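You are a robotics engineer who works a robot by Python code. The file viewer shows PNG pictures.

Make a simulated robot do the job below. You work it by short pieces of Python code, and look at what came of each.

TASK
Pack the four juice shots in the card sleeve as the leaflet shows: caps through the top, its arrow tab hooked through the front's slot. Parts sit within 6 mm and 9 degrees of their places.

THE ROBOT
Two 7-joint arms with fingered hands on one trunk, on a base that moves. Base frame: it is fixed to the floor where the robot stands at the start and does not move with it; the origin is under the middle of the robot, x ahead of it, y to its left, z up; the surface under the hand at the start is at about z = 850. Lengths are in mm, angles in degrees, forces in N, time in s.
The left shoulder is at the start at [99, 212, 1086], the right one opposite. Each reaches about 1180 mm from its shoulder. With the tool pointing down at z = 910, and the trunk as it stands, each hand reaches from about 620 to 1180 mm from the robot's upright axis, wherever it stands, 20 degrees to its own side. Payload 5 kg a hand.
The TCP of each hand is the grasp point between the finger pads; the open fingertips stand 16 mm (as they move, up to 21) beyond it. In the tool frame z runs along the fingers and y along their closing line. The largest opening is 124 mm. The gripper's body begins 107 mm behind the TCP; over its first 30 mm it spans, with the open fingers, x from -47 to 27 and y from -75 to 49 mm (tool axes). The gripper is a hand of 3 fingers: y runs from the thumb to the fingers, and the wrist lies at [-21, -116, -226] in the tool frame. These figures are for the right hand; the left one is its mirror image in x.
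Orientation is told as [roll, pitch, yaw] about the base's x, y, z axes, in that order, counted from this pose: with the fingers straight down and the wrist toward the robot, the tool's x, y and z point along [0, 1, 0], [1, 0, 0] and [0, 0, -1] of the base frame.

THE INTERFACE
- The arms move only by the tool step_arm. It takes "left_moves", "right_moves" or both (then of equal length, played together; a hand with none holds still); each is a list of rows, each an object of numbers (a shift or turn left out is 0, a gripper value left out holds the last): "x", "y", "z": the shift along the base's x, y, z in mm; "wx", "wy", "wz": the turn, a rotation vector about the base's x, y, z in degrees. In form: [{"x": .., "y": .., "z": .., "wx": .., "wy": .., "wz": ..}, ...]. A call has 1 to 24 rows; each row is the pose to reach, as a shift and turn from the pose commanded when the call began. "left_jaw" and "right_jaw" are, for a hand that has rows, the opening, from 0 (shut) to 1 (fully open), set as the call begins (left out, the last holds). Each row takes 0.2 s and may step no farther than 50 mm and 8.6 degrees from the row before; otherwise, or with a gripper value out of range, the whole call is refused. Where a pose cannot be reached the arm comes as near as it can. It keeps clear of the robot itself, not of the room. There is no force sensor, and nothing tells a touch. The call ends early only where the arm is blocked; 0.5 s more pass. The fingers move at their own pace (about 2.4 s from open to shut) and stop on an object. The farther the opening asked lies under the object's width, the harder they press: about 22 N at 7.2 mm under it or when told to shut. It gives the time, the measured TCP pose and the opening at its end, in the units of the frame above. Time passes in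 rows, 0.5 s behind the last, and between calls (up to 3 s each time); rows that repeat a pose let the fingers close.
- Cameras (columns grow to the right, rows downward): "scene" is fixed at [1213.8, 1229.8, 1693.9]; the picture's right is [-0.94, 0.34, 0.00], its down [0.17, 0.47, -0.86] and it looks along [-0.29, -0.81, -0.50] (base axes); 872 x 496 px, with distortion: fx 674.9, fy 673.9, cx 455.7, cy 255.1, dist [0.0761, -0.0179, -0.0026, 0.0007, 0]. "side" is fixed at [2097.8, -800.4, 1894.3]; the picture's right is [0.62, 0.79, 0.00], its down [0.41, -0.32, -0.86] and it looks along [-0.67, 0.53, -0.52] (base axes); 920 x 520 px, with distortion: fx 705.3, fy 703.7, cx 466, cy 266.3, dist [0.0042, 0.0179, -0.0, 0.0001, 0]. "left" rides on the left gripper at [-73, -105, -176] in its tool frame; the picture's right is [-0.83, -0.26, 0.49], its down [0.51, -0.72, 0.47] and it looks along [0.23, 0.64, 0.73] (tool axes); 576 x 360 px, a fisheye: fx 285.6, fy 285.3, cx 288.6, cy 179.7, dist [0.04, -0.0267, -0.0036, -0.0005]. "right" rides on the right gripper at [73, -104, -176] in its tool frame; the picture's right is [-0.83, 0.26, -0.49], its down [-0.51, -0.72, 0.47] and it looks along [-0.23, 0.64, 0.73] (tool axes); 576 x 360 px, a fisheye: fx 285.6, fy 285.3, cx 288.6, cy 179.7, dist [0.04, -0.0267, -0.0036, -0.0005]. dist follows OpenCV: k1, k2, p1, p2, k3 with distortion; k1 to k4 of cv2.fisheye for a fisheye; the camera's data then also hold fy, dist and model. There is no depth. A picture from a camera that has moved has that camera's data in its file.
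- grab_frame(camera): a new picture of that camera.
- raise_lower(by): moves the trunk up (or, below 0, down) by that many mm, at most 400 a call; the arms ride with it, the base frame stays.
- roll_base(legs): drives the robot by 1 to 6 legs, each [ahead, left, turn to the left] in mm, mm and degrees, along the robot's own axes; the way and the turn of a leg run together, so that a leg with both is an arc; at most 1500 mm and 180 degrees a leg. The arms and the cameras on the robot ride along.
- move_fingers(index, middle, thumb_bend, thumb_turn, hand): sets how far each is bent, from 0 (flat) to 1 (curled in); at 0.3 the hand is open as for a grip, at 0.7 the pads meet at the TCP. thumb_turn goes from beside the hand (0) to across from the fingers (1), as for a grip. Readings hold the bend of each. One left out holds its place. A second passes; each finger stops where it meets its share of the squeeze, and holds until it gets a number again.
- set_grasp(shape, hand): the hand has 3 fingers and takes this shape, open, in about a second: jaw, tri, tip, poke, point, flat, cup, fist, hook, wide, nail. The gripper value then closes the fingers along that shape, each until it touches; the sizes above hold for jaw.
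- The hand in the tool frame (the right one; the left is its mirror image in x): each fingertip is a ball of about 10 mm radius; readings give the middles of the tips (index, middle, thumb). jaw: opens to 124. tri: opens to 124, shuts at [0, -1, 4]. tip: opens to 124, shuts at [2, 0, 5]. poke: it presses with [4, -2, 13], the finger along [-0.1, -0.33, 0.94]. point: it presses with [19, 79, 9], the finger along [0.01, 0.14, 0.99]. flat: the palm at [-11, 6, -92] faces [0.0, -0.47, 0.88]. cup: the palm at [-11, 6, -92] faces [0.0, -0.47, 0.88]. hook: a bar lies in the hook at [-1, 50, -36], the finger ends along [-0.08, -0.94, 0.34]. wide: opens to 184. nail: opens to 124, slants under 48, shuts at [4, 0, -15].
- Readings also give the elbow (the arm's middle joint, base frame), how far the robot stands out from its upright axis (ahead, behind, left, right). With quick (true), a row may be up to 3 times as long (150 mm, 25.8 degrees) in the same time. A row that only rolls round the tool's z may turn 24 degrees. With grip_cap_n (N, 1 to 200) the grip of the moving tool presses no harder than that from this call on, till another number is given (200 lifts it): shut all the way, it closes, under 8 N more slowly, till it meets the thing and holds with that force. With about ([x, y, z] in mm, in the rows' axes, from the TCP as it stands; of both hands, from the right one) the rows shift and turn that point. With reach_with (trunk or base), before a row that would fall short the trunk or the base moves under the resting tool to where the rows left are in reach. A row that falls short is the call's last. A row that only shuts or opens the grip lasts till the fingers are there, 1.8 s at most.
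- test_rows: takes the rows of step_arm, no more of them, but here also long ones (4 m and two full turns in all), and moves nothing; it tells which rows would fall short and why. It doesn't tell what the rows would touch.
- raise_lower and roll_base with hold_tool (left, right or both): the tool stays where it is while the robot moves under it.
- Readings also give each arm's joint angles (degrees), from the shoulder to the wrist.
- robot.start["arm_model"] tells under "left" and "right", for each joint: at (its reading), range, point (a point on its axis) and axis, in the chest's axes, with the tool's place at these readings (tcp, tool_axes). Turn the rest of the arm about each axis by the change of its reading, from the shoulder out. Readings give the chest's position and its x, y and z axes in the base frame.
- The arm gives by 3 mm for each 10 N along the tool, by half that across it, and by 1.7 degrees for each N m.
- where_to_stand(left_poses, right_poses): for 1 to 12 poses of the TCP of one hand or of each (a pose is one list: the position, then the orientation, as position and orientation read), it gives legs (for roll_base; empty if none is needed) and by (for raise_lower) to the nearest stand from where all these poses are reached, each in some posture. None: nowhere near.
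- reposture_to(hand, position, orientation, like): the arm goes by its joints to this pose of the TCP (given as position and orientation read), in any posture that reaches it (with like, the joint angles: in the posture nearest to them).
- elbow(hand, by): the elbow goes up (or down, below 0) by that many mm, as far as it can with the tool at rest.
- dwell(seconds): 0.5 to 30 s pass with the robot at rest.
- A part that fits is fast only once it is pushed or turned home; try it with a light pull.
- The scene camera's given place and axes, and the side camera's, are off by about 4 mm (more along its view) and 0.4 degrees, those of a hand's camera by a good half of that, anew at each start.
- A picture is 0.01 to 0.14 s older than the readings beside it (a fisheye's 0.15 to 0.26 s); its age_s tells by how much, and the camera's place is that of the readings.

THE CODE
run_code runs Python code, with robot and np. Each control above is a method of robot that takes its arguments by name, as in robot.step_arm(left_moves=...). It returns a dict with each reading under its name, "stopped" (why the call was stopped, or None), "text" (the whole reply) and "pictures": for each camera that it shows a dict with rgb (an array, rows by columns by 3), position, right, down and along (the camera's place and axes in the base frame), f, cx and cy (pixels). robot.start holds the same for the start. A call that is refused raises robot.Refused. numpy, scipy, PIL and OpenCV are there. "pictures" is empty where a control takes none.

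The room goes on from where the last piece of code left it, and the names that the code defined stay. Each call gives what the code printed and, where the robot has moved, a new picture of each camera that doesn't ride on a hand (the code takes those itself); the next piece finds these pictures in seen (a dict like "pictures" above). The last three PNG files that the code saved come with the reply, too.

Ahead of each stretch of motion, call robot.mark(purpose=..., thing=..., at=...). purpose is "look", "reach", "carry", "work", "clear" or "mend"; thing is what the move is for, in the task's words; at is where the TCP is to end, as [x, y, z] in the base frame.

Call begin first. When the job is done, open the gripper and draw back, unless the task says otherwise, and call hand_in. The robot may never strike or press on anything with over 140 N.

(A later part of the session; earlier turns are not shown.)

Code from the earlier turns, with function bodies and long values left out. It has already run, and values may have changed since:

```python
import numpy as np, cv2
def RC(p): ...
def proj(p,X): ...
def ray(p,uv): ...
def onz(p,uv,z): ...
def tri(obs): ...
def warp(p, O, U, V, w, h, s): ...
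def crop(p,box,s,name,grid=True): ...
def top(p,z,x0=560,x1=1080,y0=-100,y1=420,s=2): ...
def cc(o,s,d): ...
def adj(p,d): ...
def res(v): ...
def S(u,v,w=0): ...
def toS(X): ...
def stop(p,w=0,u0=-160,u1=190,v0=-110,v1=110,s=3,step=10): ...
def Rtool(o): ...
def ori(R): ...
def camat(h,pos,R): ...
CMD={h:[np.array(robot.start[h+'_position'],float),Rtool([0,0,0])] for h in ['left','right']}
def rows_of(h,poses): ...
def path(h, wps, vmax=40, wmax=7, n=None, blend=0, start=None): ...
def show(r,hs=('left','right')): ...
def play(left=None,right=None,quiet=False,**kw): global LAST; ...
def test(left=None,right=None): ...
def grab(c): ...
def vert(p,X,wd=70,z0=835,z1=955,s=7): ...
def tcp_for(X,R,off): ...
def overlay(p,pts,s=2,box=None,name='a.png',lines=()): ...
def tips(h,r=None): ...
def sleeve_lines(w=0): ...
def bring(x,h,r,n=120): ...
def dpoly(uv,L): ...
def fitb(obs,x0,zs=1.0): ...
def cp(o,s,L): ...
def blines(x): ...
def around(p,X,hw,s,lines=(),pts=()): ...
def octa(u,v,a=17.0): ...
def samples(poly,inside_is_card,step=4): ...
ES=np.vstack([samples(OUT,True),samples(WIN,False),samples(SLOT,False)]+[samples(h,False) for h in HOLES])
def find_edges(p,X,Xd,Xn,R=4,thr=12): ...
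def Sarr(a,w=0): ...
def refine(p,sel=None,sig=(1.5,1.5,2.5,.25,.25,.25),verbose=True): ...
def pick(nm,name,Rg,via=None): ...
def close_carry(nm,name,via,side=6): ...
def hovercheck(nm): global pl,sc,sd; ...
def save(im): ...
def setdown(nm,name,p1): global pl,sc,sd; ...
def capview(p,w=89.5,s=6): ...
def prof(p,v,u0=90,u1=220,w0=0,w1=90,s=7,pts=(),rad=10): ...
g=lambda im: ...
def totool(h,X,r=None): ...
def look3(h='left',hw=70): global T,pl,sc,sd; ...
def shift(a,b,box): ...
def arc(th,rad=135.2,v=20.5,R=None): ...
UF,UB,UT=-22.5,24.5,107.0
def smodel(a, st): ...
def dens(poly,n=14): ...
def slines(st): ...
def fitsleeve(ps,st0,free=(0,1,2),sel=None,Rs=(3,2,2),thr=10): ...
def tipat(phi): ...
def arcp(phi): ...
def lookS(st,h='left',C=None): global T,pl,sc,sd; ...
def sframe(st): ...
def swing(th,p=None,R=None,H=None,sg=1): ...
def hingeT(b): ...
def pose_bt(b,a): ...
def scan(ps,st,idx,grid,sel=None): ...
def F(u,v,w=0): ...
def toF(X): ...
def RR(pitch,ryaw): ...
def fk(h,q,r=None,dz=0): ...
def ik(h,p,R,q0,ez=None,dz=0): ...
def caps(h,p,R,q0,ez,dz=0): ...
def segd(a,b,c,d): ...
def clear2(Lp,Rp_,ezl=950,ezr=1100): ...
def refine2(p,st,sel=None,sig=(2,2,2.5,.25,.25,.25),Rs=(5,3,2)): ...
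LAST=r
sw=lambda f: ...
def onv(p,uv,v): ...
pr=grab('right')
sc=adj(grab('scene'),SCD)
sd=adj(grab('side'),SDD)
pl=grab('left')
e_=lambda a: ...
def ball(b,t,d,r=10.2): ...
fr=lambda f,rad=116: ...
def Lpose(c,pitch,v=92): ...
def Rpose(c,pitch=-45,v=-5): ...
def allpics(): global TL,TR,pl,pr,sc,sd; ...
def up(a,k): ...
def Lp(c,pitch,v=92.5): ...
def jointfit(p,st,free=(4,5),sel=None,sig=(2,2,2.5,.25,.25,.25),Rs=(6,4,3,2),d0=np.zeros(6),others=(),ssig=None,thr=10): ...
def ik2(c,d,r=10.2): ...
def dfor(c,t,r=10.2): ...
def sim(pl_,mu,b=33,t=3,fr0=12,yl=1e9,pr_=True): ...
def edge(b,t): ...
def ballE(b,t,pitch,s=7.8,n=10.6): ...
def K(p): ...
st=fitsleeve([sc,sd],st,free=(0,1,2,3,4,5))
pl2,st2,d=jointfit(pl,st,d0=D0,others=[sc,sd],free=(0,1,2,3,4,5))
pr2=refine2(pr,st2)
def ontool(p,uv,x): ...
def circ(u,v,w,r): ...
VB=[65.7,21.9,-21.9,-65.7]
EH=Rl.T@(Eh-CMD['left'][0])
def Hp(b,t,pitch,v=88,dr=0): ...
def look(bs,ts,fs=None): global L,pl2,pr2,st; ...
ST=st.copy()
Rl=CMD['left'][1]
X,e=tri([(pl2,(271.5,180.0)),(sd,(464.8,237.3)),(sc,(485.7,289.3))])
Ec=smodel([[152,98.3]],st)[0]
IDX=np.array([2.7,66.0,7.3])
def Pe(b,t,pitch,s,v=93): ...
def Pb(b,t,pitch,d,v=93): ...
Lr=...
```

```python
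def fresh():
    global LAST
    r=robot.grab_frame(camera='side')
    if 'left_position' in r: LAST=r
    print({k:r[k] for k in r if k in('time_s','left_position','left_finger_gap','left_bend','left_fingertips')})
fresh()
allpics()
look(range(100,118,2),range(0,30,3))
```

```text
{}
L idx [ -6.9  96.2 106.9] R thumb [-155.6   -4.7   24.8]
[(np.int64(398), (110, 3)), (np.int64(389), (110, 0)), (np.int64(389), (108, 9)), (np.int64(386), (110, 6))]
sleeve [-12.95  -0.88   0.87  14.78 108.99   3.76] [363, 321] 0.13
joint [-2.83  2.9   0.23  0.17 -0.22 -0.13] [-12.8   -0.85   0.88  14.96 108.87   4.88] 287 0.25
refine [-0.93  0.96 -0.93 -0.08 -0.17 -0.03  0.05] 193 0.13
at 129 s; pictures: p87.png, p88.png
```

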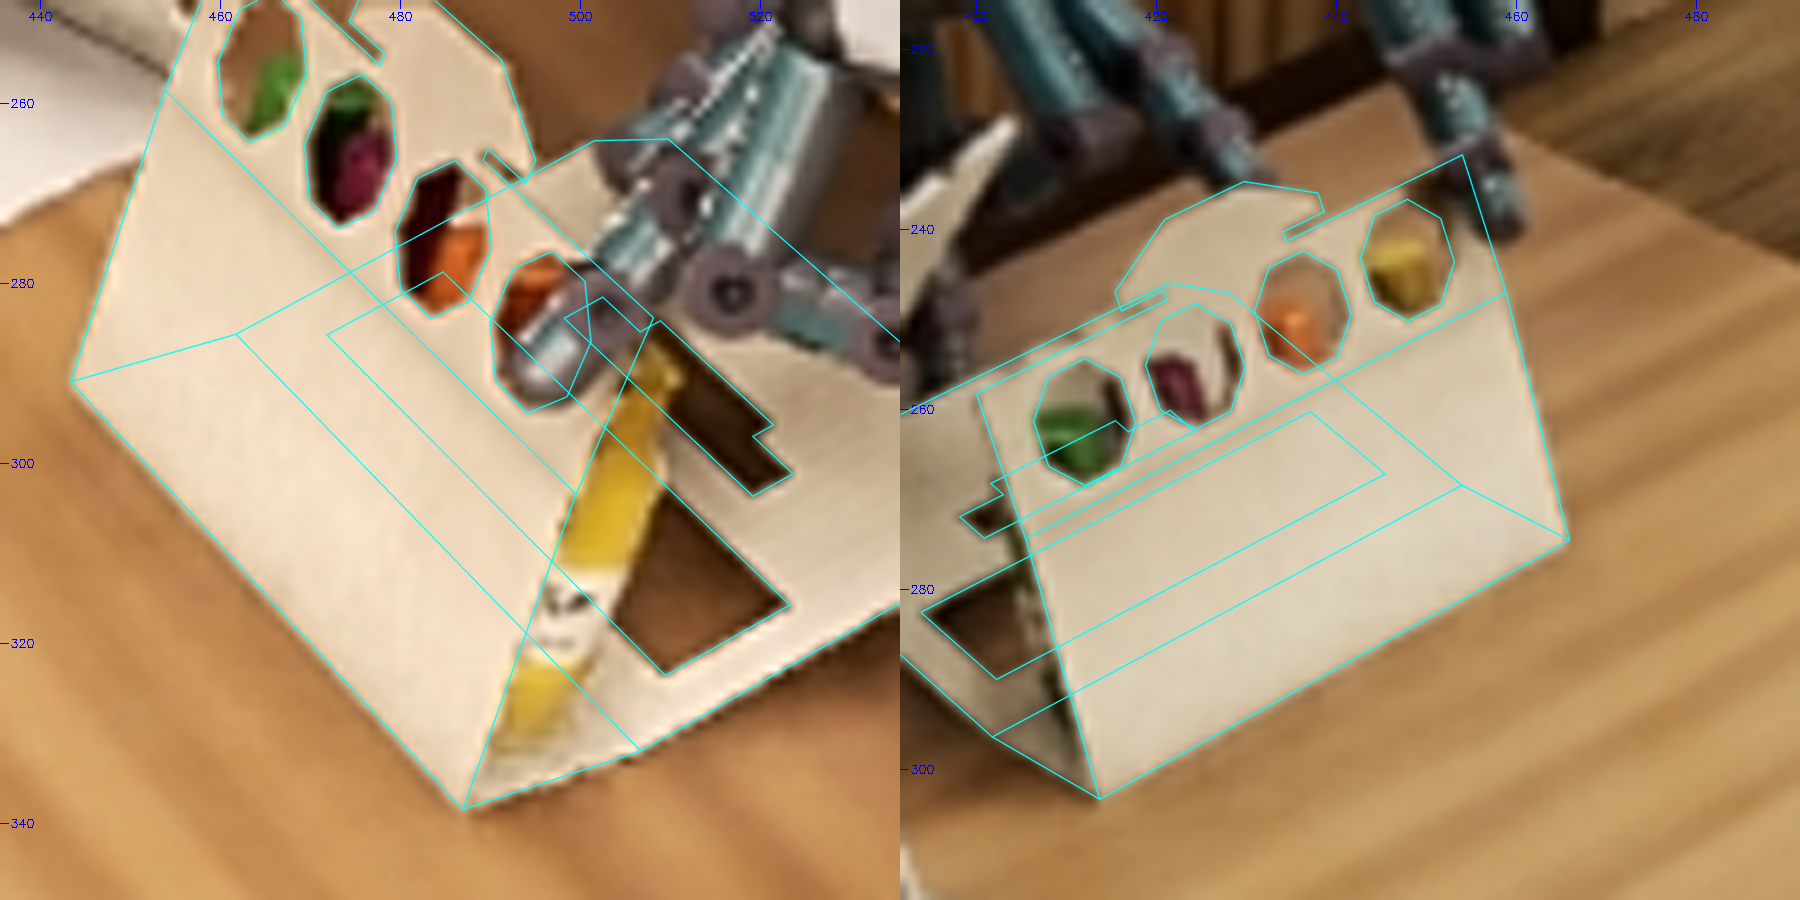

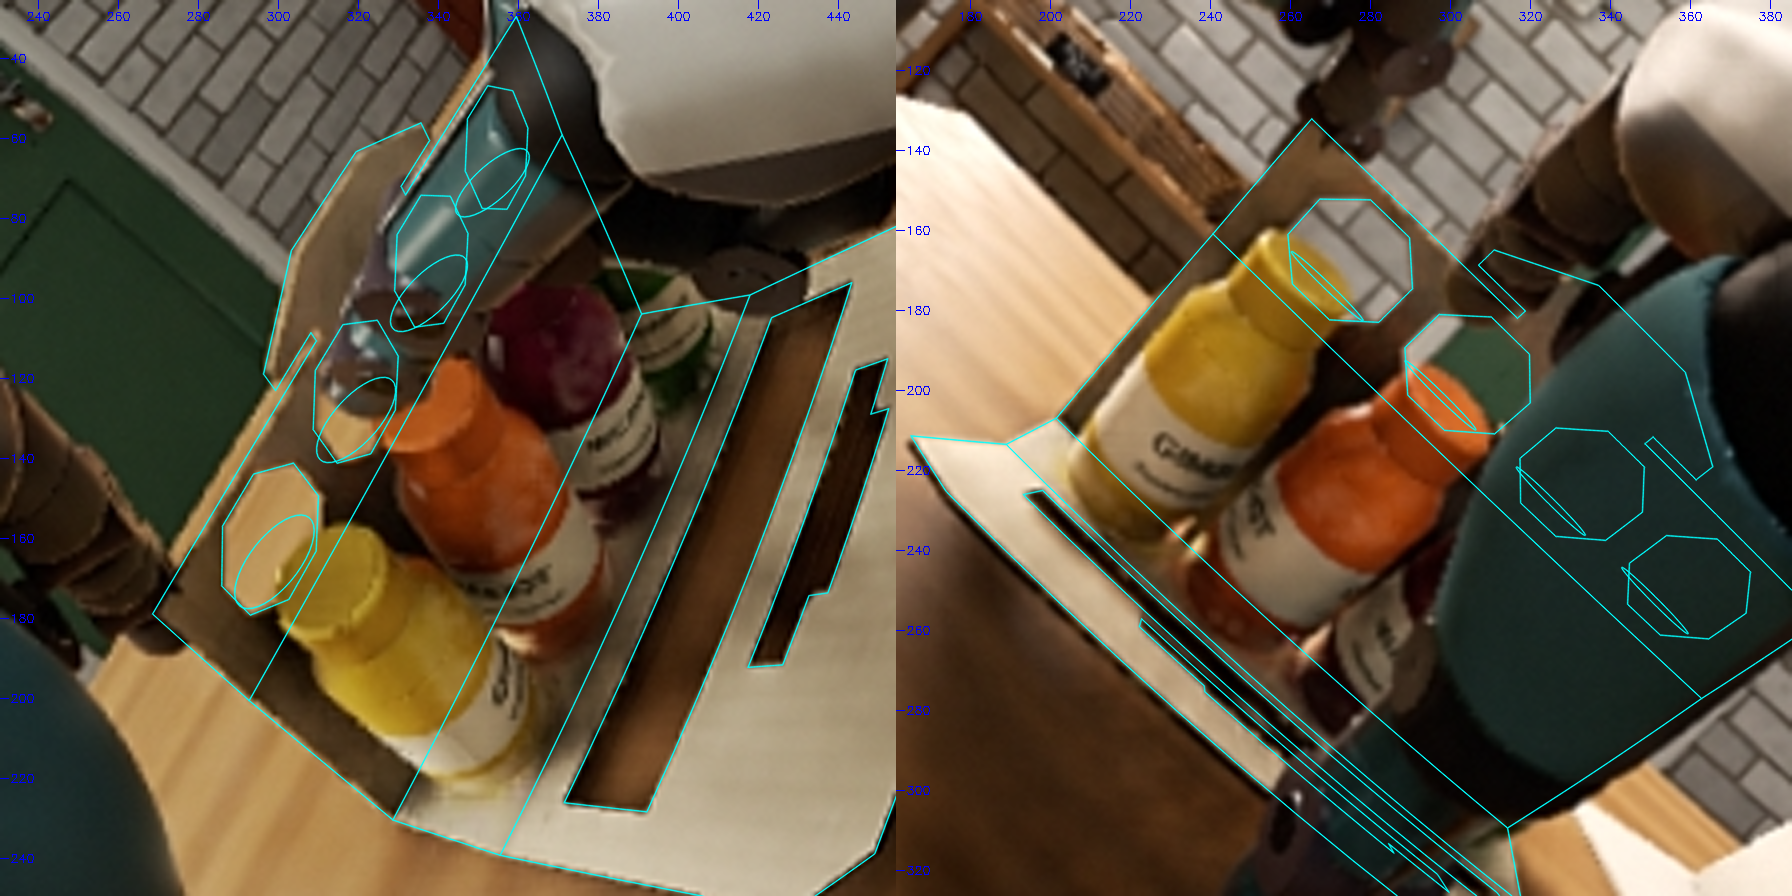

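```python
ST=st.copy(); O_,U_,V_=sframe(ST)
IDX=np.array([3.2,71.4,5.0])
def Pe(b,t,pitch,s,v=87,n=10.2,dw=0): return Lpose(ballE(b,t,pitch-11,s=s,n=n)+[0,dw],pitch,v)
seq=[(107,4,-22,19,90.5,13),(105,4,-22,19,90,13),(102.5,4,-22,19,89.5,13),(100,4,-22,18.5,89,12.5),(97.5,4,-22.5,18,88.5,12),(95.5,4,-23.5,17,88,11.5),(94,4,-25,16,87.5,11),(92.5,3.5,-28,14.5,87,10.5),(91.5,3,-32,13,87,10.2),(91,3,-37,12,87,10.2),(91,3,-42,11.5,87,10.2),(91,3,-46,11,87,10.2),(91,3,-48,11,87,10.2)]
Lr=[Pe(*a) for a in seq]
print([(toF(p)-toF(CMD['left'][0])).round(1).tolist() for p,R in Lr[:4]])
more=[Pe(94,9,-48,11,dw=-4),Pe(92,30,-48,11,dw=-1.5),Pe(92,55,-48,11,dw=-1)]
print(test(left=Lr+more))
for P in [Lr[-1]]+more: print(clear2(P,CMD['right'])[:3], 'cam',toF(P[0]+P[1]@[-73,-105,-176]).round(0),'wrist',toF(P[0]+P[1]@[21,-116,-226]).round(0),'thumb',toF(P[0]+P[1]@[0,-72,2]).round(0))
```

```text
[[2.0, 0.6, 0.1], [6.3, 0.1, 1.4], [11.6, -0.4, 2.9], [16.4, -0.9, 4.3]]
every row is in reach
left fingertips at the last pose, as now bent (base frame): [[758.0, 210.0, 953.0], [675.0, 251.0, 960.0], [678.0, 282.0, 877.0]]
([(70, 'palm', 'palm'), (77, 'cam', 'cam')], [76.0, 68.0, -41.0, 133.0, 15.0, -47.0, 34.0], np.float64(0.0)) cam [-224.  138.  114.] wrist [-228.  218.  184.] thumb [-44. 174.  48.]
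([(63, 'palm', 'palm'), (69, 'cam', 'cam')], [74.0, 69.0, -41.0, 134.0, 14.0, -47.0, 35.0], np.float64(0.0)) cam [-235.  138.  109.] wrist [-239.  218.  179.] thumb [-55. 174.  43.]
([(56, 'palm', 'palm'), (61, 'cam', 'cam')], [73.0, 69.0, -40.0, 136.0, 13.0, -48.0, 36.0], np.float64(0.0)) cam [-246.  138.  106.] wrist [-250.  218.  176.] thumb [-66. 174.  39.]
([(49, 'palm', 'palm'), (55, 'cam', 'cam')], [70.0, 70.0, -39.0, 137.0, 10.0, -47.0, 39.0], np.float64(0.0)) cam [-260.  138.   92.] wrist [-264.  218.  163.] thumb [-80. 174.  26.]
at 132 s; pictures: scene, side
```

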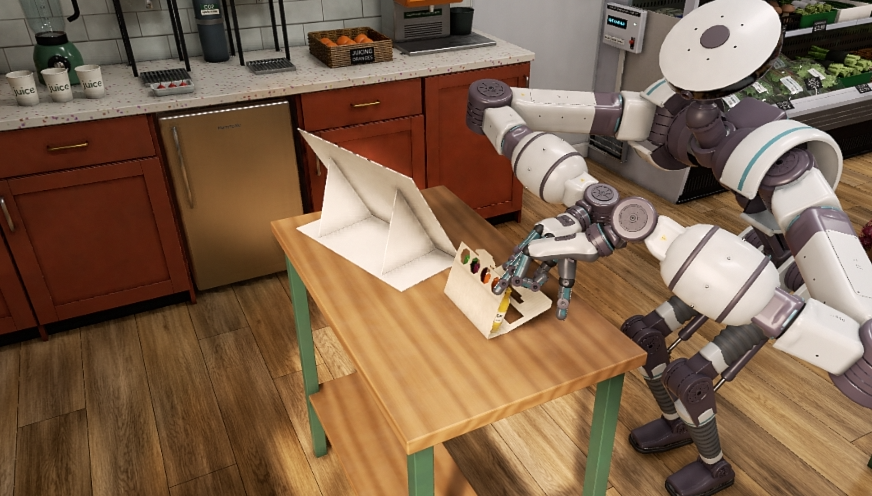

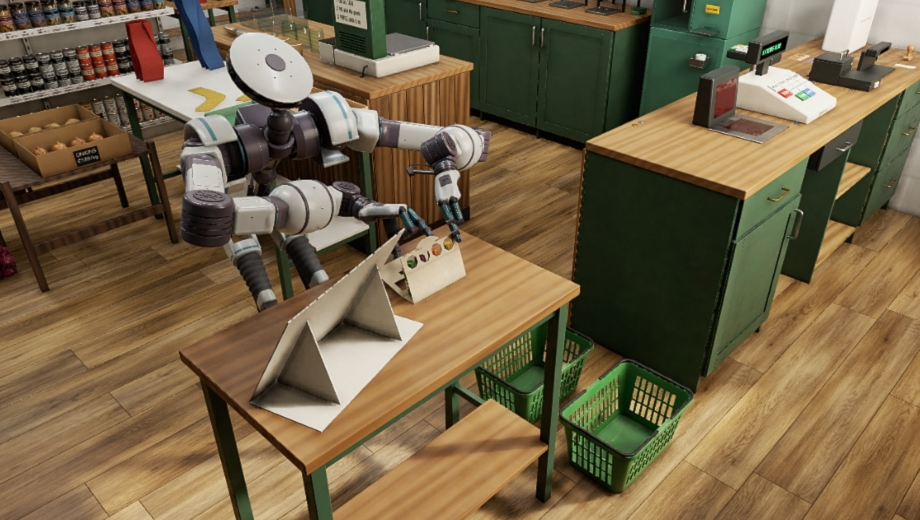

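```python
robot.mark(purpose='mend',thing='juice shots leaning in the card sleeve',at=[float(x) for x in Lr[-1][0]])
play(left=Lr,left_jaw=1.0)
allpics()
look(range(80,100,2),range(0,21,3))
```

```text
t 134.6 stopped None
  left [750.5, 248.0, 939.8] [34.7, -35.6, -42.2] gap 112.7 err [ 0.1 -1.6 -0.1] j [74.2, 67.1, -39.0, 132.6, 15.7, -47.0, 32.8] tips [[-0.2, 71.8, 2.9], [12.1, -3.6, -57.2], [0.0, -71.9, 1.6]]
L idx [ 31.6  82.6 130.6] R thumb [-154.9   -4.2   24.9]
[(np.int64(380), (92, 0)), (np.int64(368), (92, 3)), (np.int64(354), (90, 6)), (np.int64(337), (90, 9))]
sleeve [-13.18  -0.85   1.12  14.7   92.05   0.11] [373, 351] 0.13
joint [-3.24 -0.73  0.04  0.27  0.4   0.08] [-13.14  -0.85   1.11  14.75  92.09   0.06] 74 0.21
refine [-1.28  0.89 -0.89 -0.05 -0.21 -0.01  0.05] 208 0.12
at 135 s; pictures: scene, side, p89.png, p90.png
```

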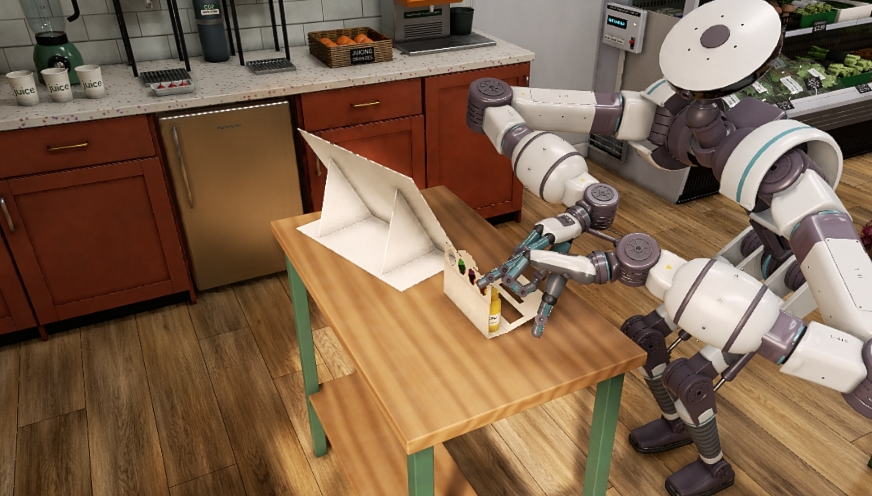

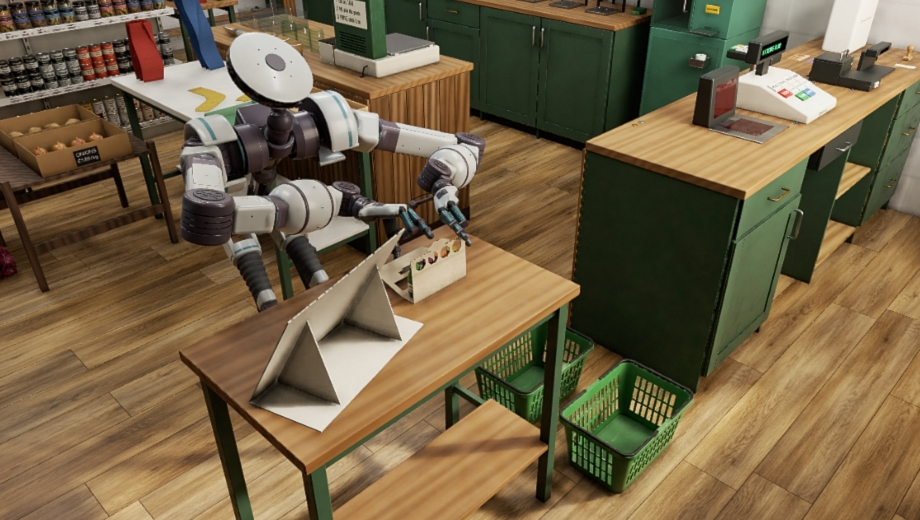

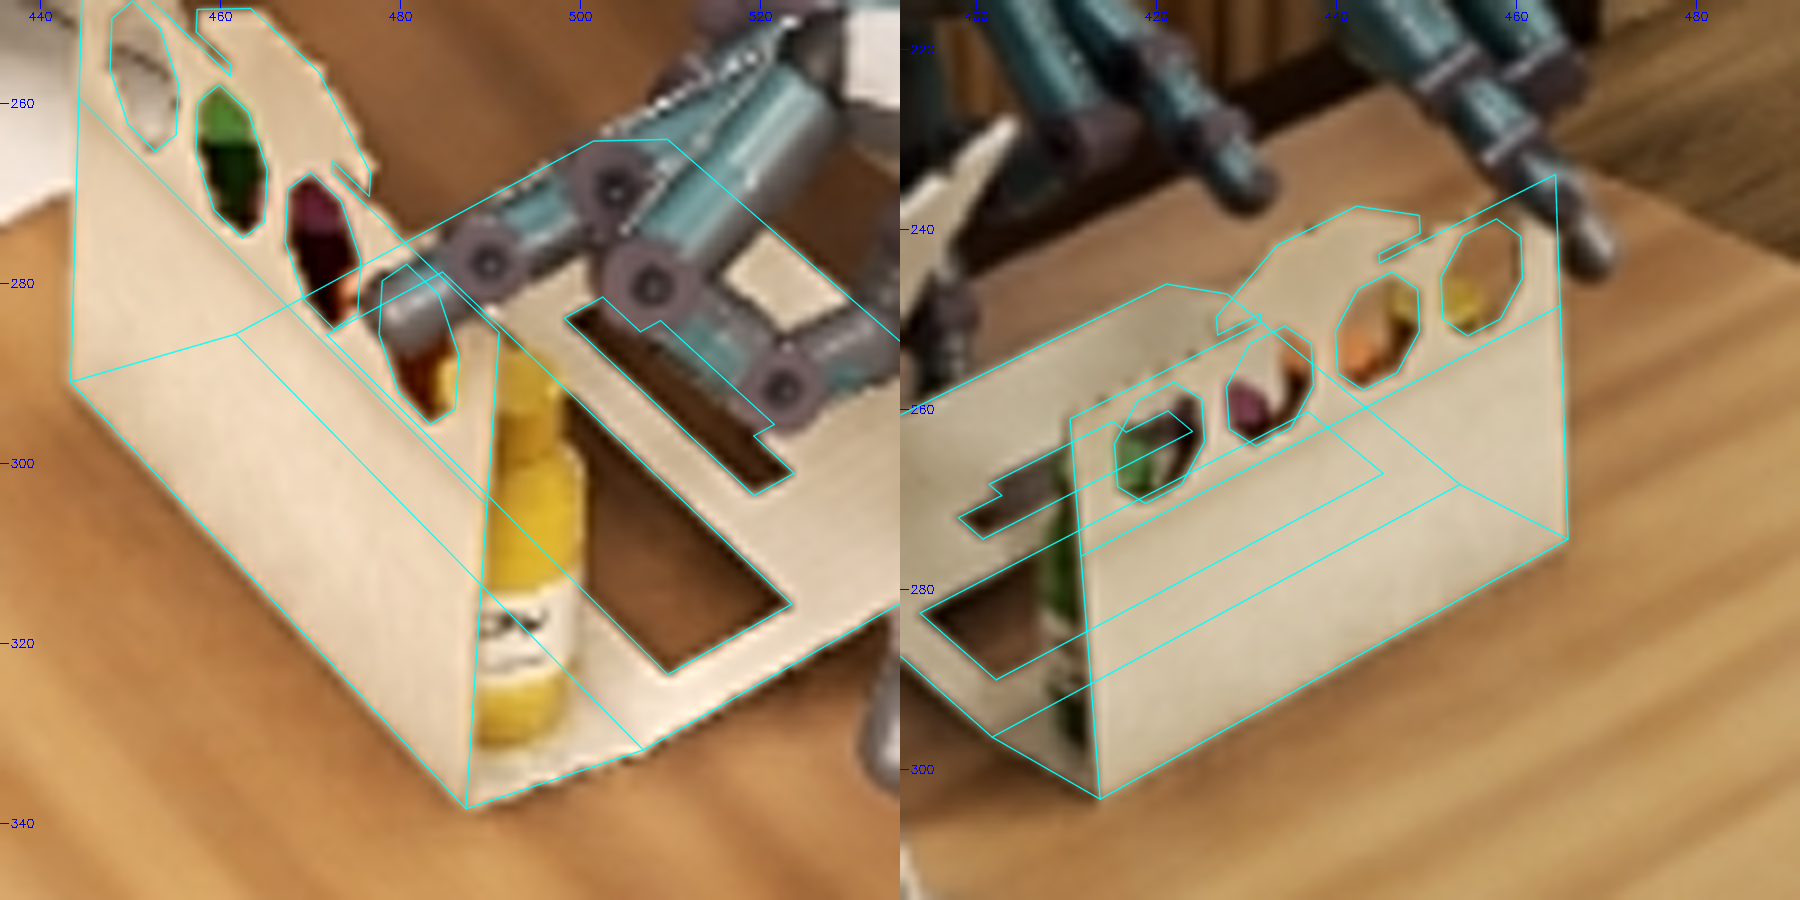

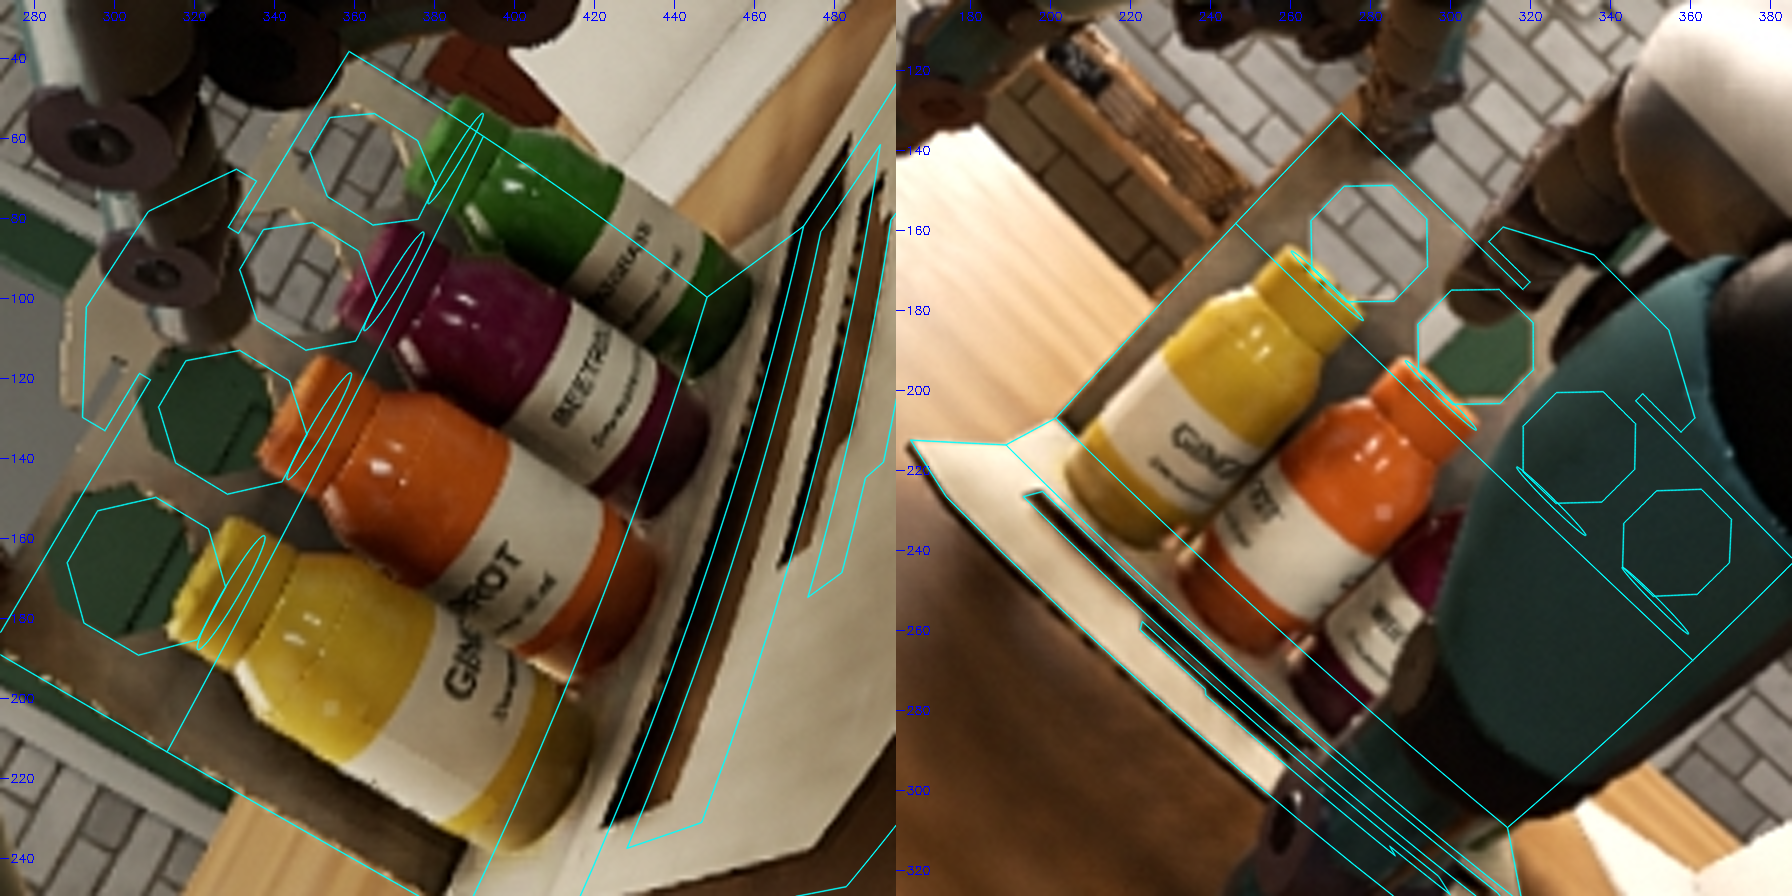

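```python
allpics()
st=fitsleeve([sc,sd],st,free=(0,1,2,3,4,5))
pl2=refine2(pl,st,Rs=(8,6,4,2)); pr2=refine2(pr,st)
ST=st.copy(); O_,U_,V_=sframe(ST); L=slines(st)
Rl=CMD['left'][1]; Bc=CMD['left'][0]+Rl@IDX
C=[circ(0,v,89.5,13.8) for v in VB]+[circ(0,v,2,20) for v in VB]
print(toF(Bc).round(1), edge(st[4],st[5]).round(1))
Ec=smodel([[152,88]],st)[0]
save(np.hstack([g(around(pl2,Ec,40,11,pts=[Bc])),g(around(pr2,Ec,40,11,pts=[Bc]))]))
save(np.hstack([around(sc,Ec,25,18,pts=[Bc]),around(sd,Ec,25,18,pts=[Bc])]))
save(np.hstack([around(pl2,F(0,10,60),112,4,lines=L+C),around(pr2,F(0,30,60),112,4,lines=L+C)]))
```

```text
L idx [ 31.6  82.6 130.6] R thumb [-154.9   -4.2   24.9]
sleeve [-13.22  -0.78   1.16  14.76  92.28   0.41] [370, 347] 0.14
refine [ 0.99  4.06 -1.05 -0.07  0.13  0.03 -0.12] 323 0.15
refine [-1.75  0.58 -0.81 -0.02 -0.29  0.04  0.05] 198 0.13
[ 35.4  86.8 130.5] [ 19.1 127.4]
at 137 s; pictures: p91.png, p92.png, p93.png
```

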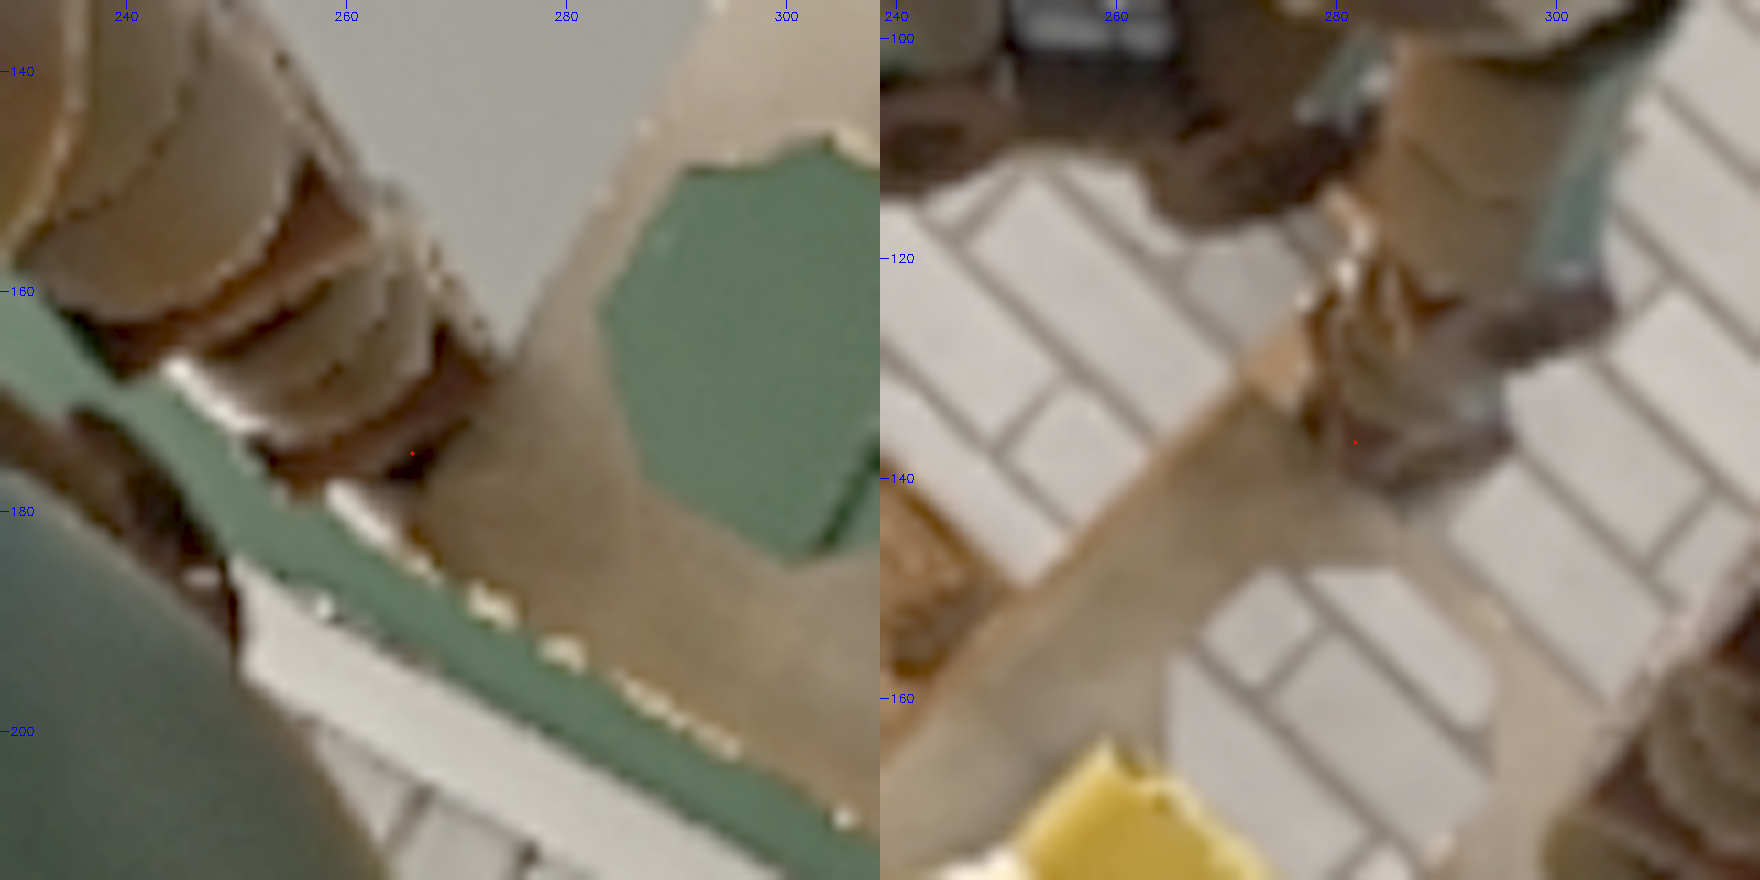

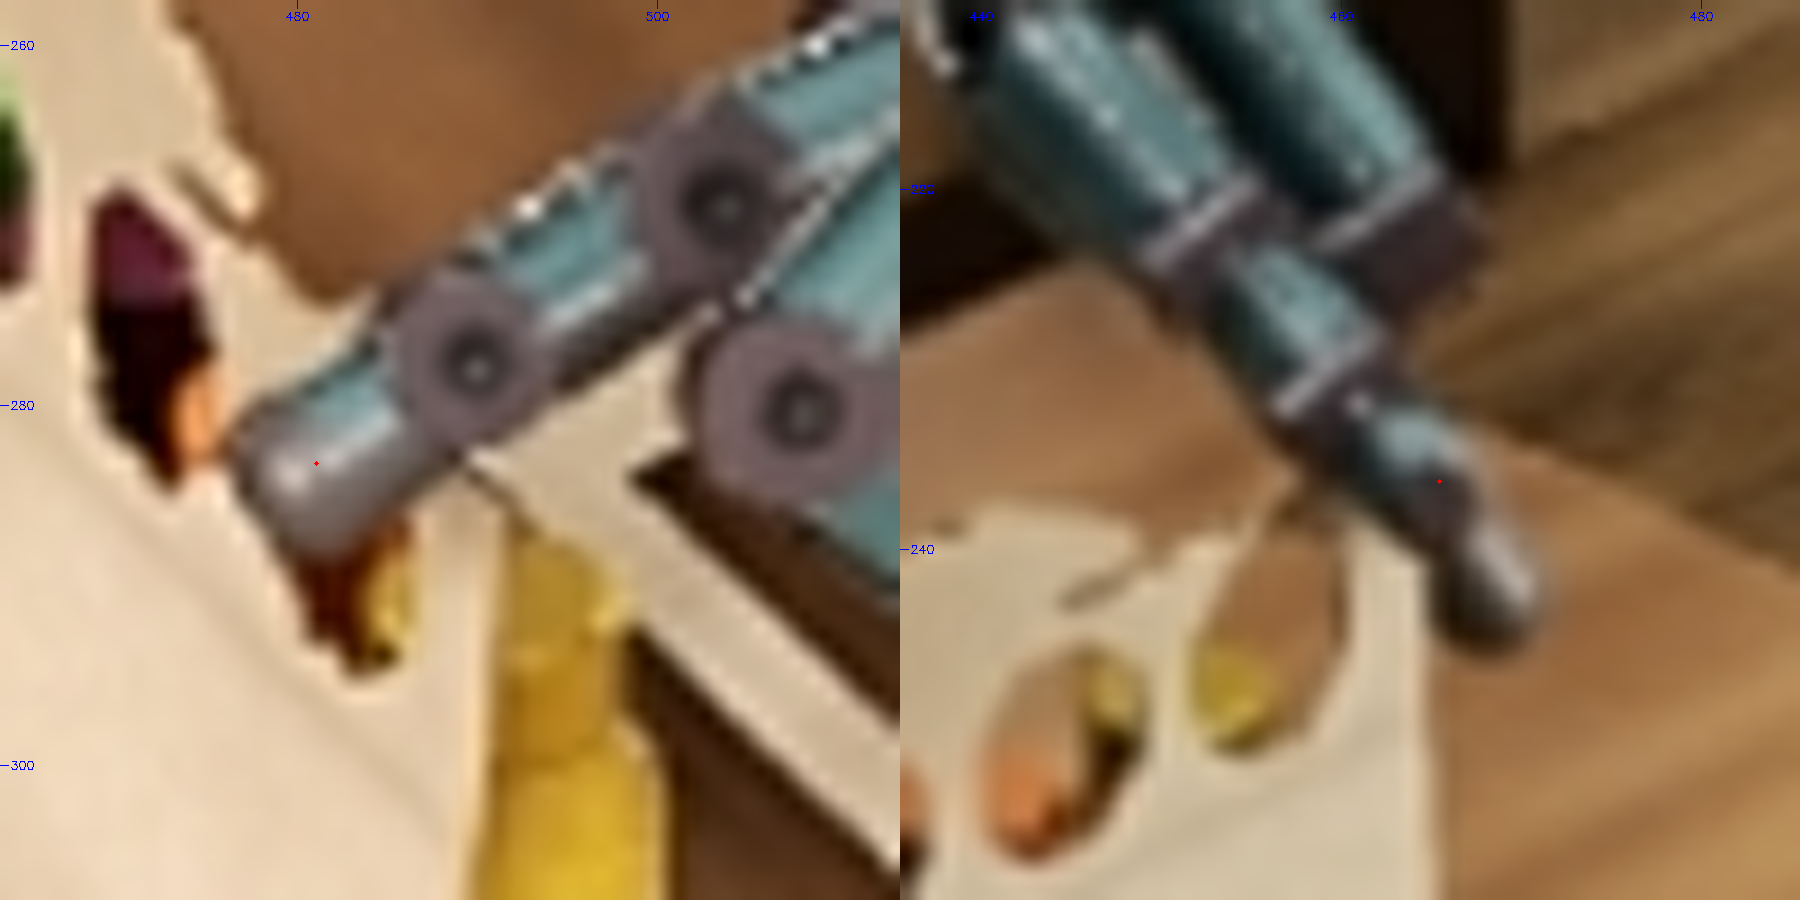

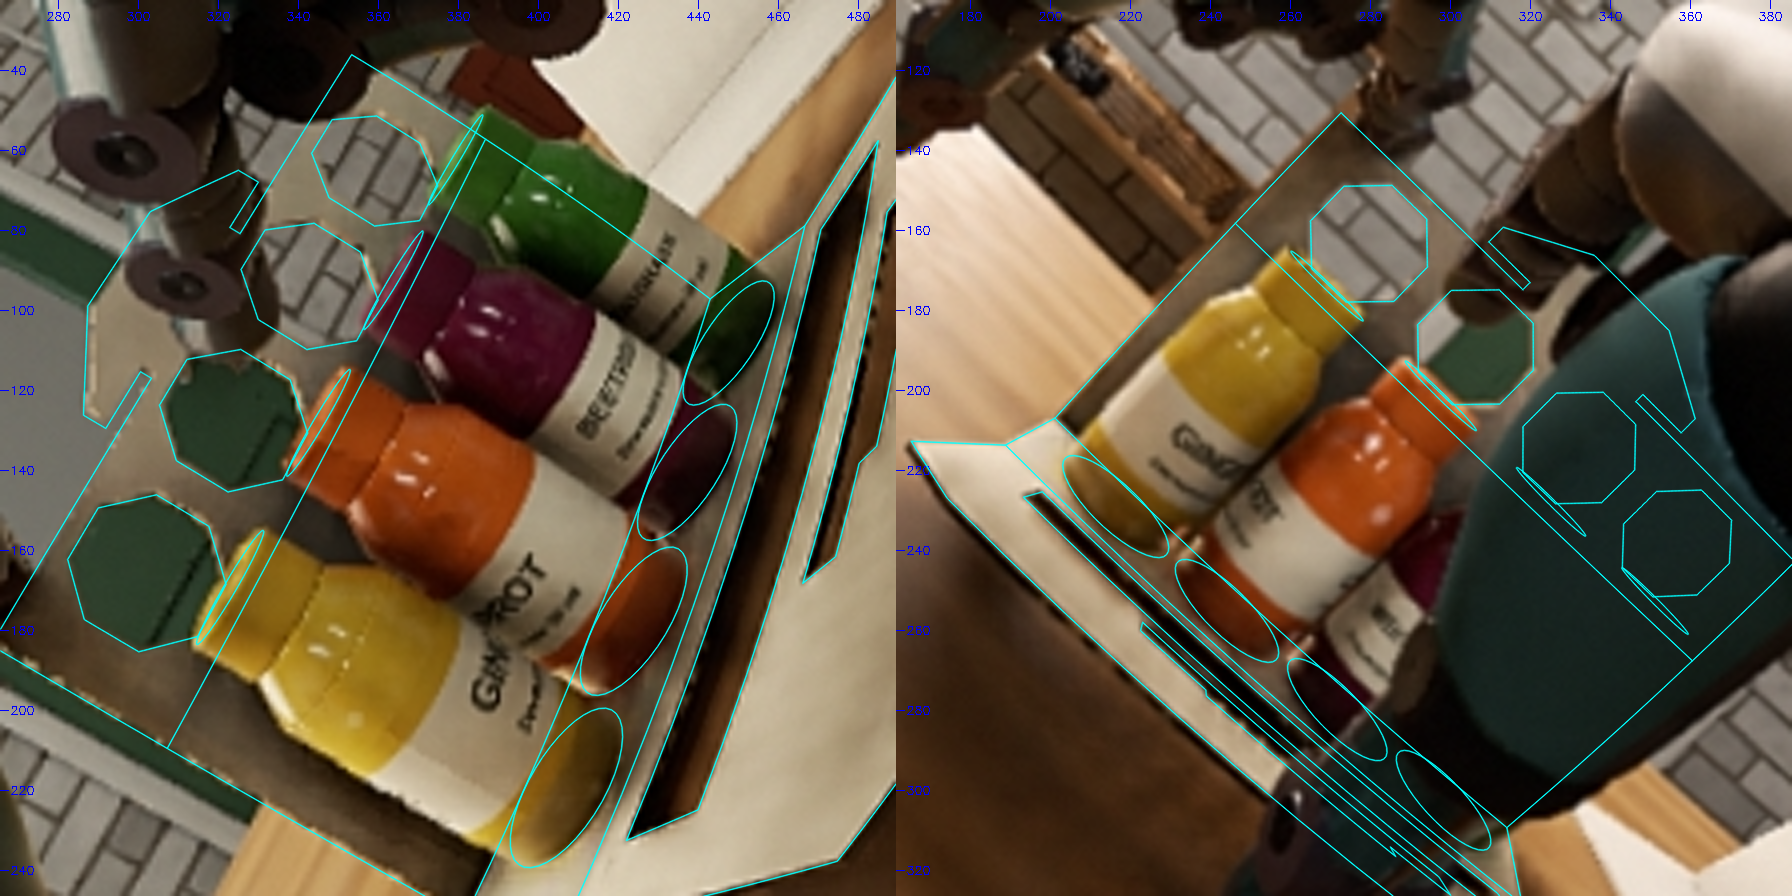

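```python
def sethook(v=88):
    global EH
    c=edge(ST[4],ST[5]); EH=CMD['left'][1].T@(F(c[0],v,c[1])-CMD['left'][0])
sethook()
seq=[(93.5,1,0),(94.3,3,-.3),(94.3,6,-1),(94.3,9,-2.5),(93.8,13,-3.2),(93.3,17,-3.2),(93,20,-3)]
Lr=[Hp(b,t,-48,dr=dw) for b,t,dw in seq]
print([(toF(p)-toF(CMD['left'][0])).round(1).tolist() for p,R in Lr])
robot.mark(purpose='work',thing='top of the card sleeve',at=[float(x) for x in Lr[-1][0]])
play(left=Lr)
def look(bs,ts,fs=None):
    global st,pl2,pr2,L
    st=scan([sc,sd],ST,(4,5),[(b,t) for b in bs for t in ts],sel=ES[:,0]>UB)
    if fs is not None: st=scan([sc,sd,pr],st,(3,),[(f,) for f in fs],sel=ES[:,0]<UF)
    st=fitsleeve([sc,sd],st,free=(0,1,2,3,4,5))
    pl2=refine2(pl,st,Rs=(8,6,4,2)); pr2=refine2(pr,st); L=slines(st)
    C=[circ(0,v,89.5,13.8) for v in VB]
    save(np.hstack([around(sc,F(0,50,60),50,9,lines=L),around(sd,F(10,20,60),50,9,lines=L)]))
    save(np.hstack([around(pl2,F(0,20,70),112,4,lines=L+C),around(pr2,F(0,30,60),112,4,lines=L+C)]))
allpics()
look(range(76,108,2),range(0,50,3))
```

```text
[[-3.2, 0.1, -0.0], [-6.6, 0.1, -0.6], [-8.9, 0.1, -1.7], [-11.2, 0.1, -3.7], [-13.1, 0.1, -5.0], [-15.0, 0.1, -5.9], [-16.6, 0.1, -6.4]]
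t 139.0 stopped None
  left [734.6, 246.2, 936.4] [34.7, -36.0, -42.3] gap 112.0 err [ 0.6 -1.1  3. ] j [71.7, 68.3, -38.0, 134.8, 13.6, -47.2, 34.9] tips [[-1.3, 65.1, 5.4], [12.1, -3.6, -57.2], [0.0, -71.9, 1.6]]
L idx [ 14.1  86.3 121.5] R thumb [-155.    -3.9   25.2]
[(np.int64(398), (92, 30)), (np.int64(388), (92, 33)), (np.int64(387), (92, 27)), (np.int64(381), (90, 36))]
sleeve [-13.4   -0.63   1.12  14.71  91.19  32.13] [382, 348] 0.13
refine [ 0.27  4.11  0.29 -0.04  0.15  0.01 -0.11] 282 0.14
refine [-2.31  0.74 -1.3  -0.09 -0.43 -0.04  0.06] 193 0.14
at 139 s; pictures: scene, side, p94.png, p95.png
```

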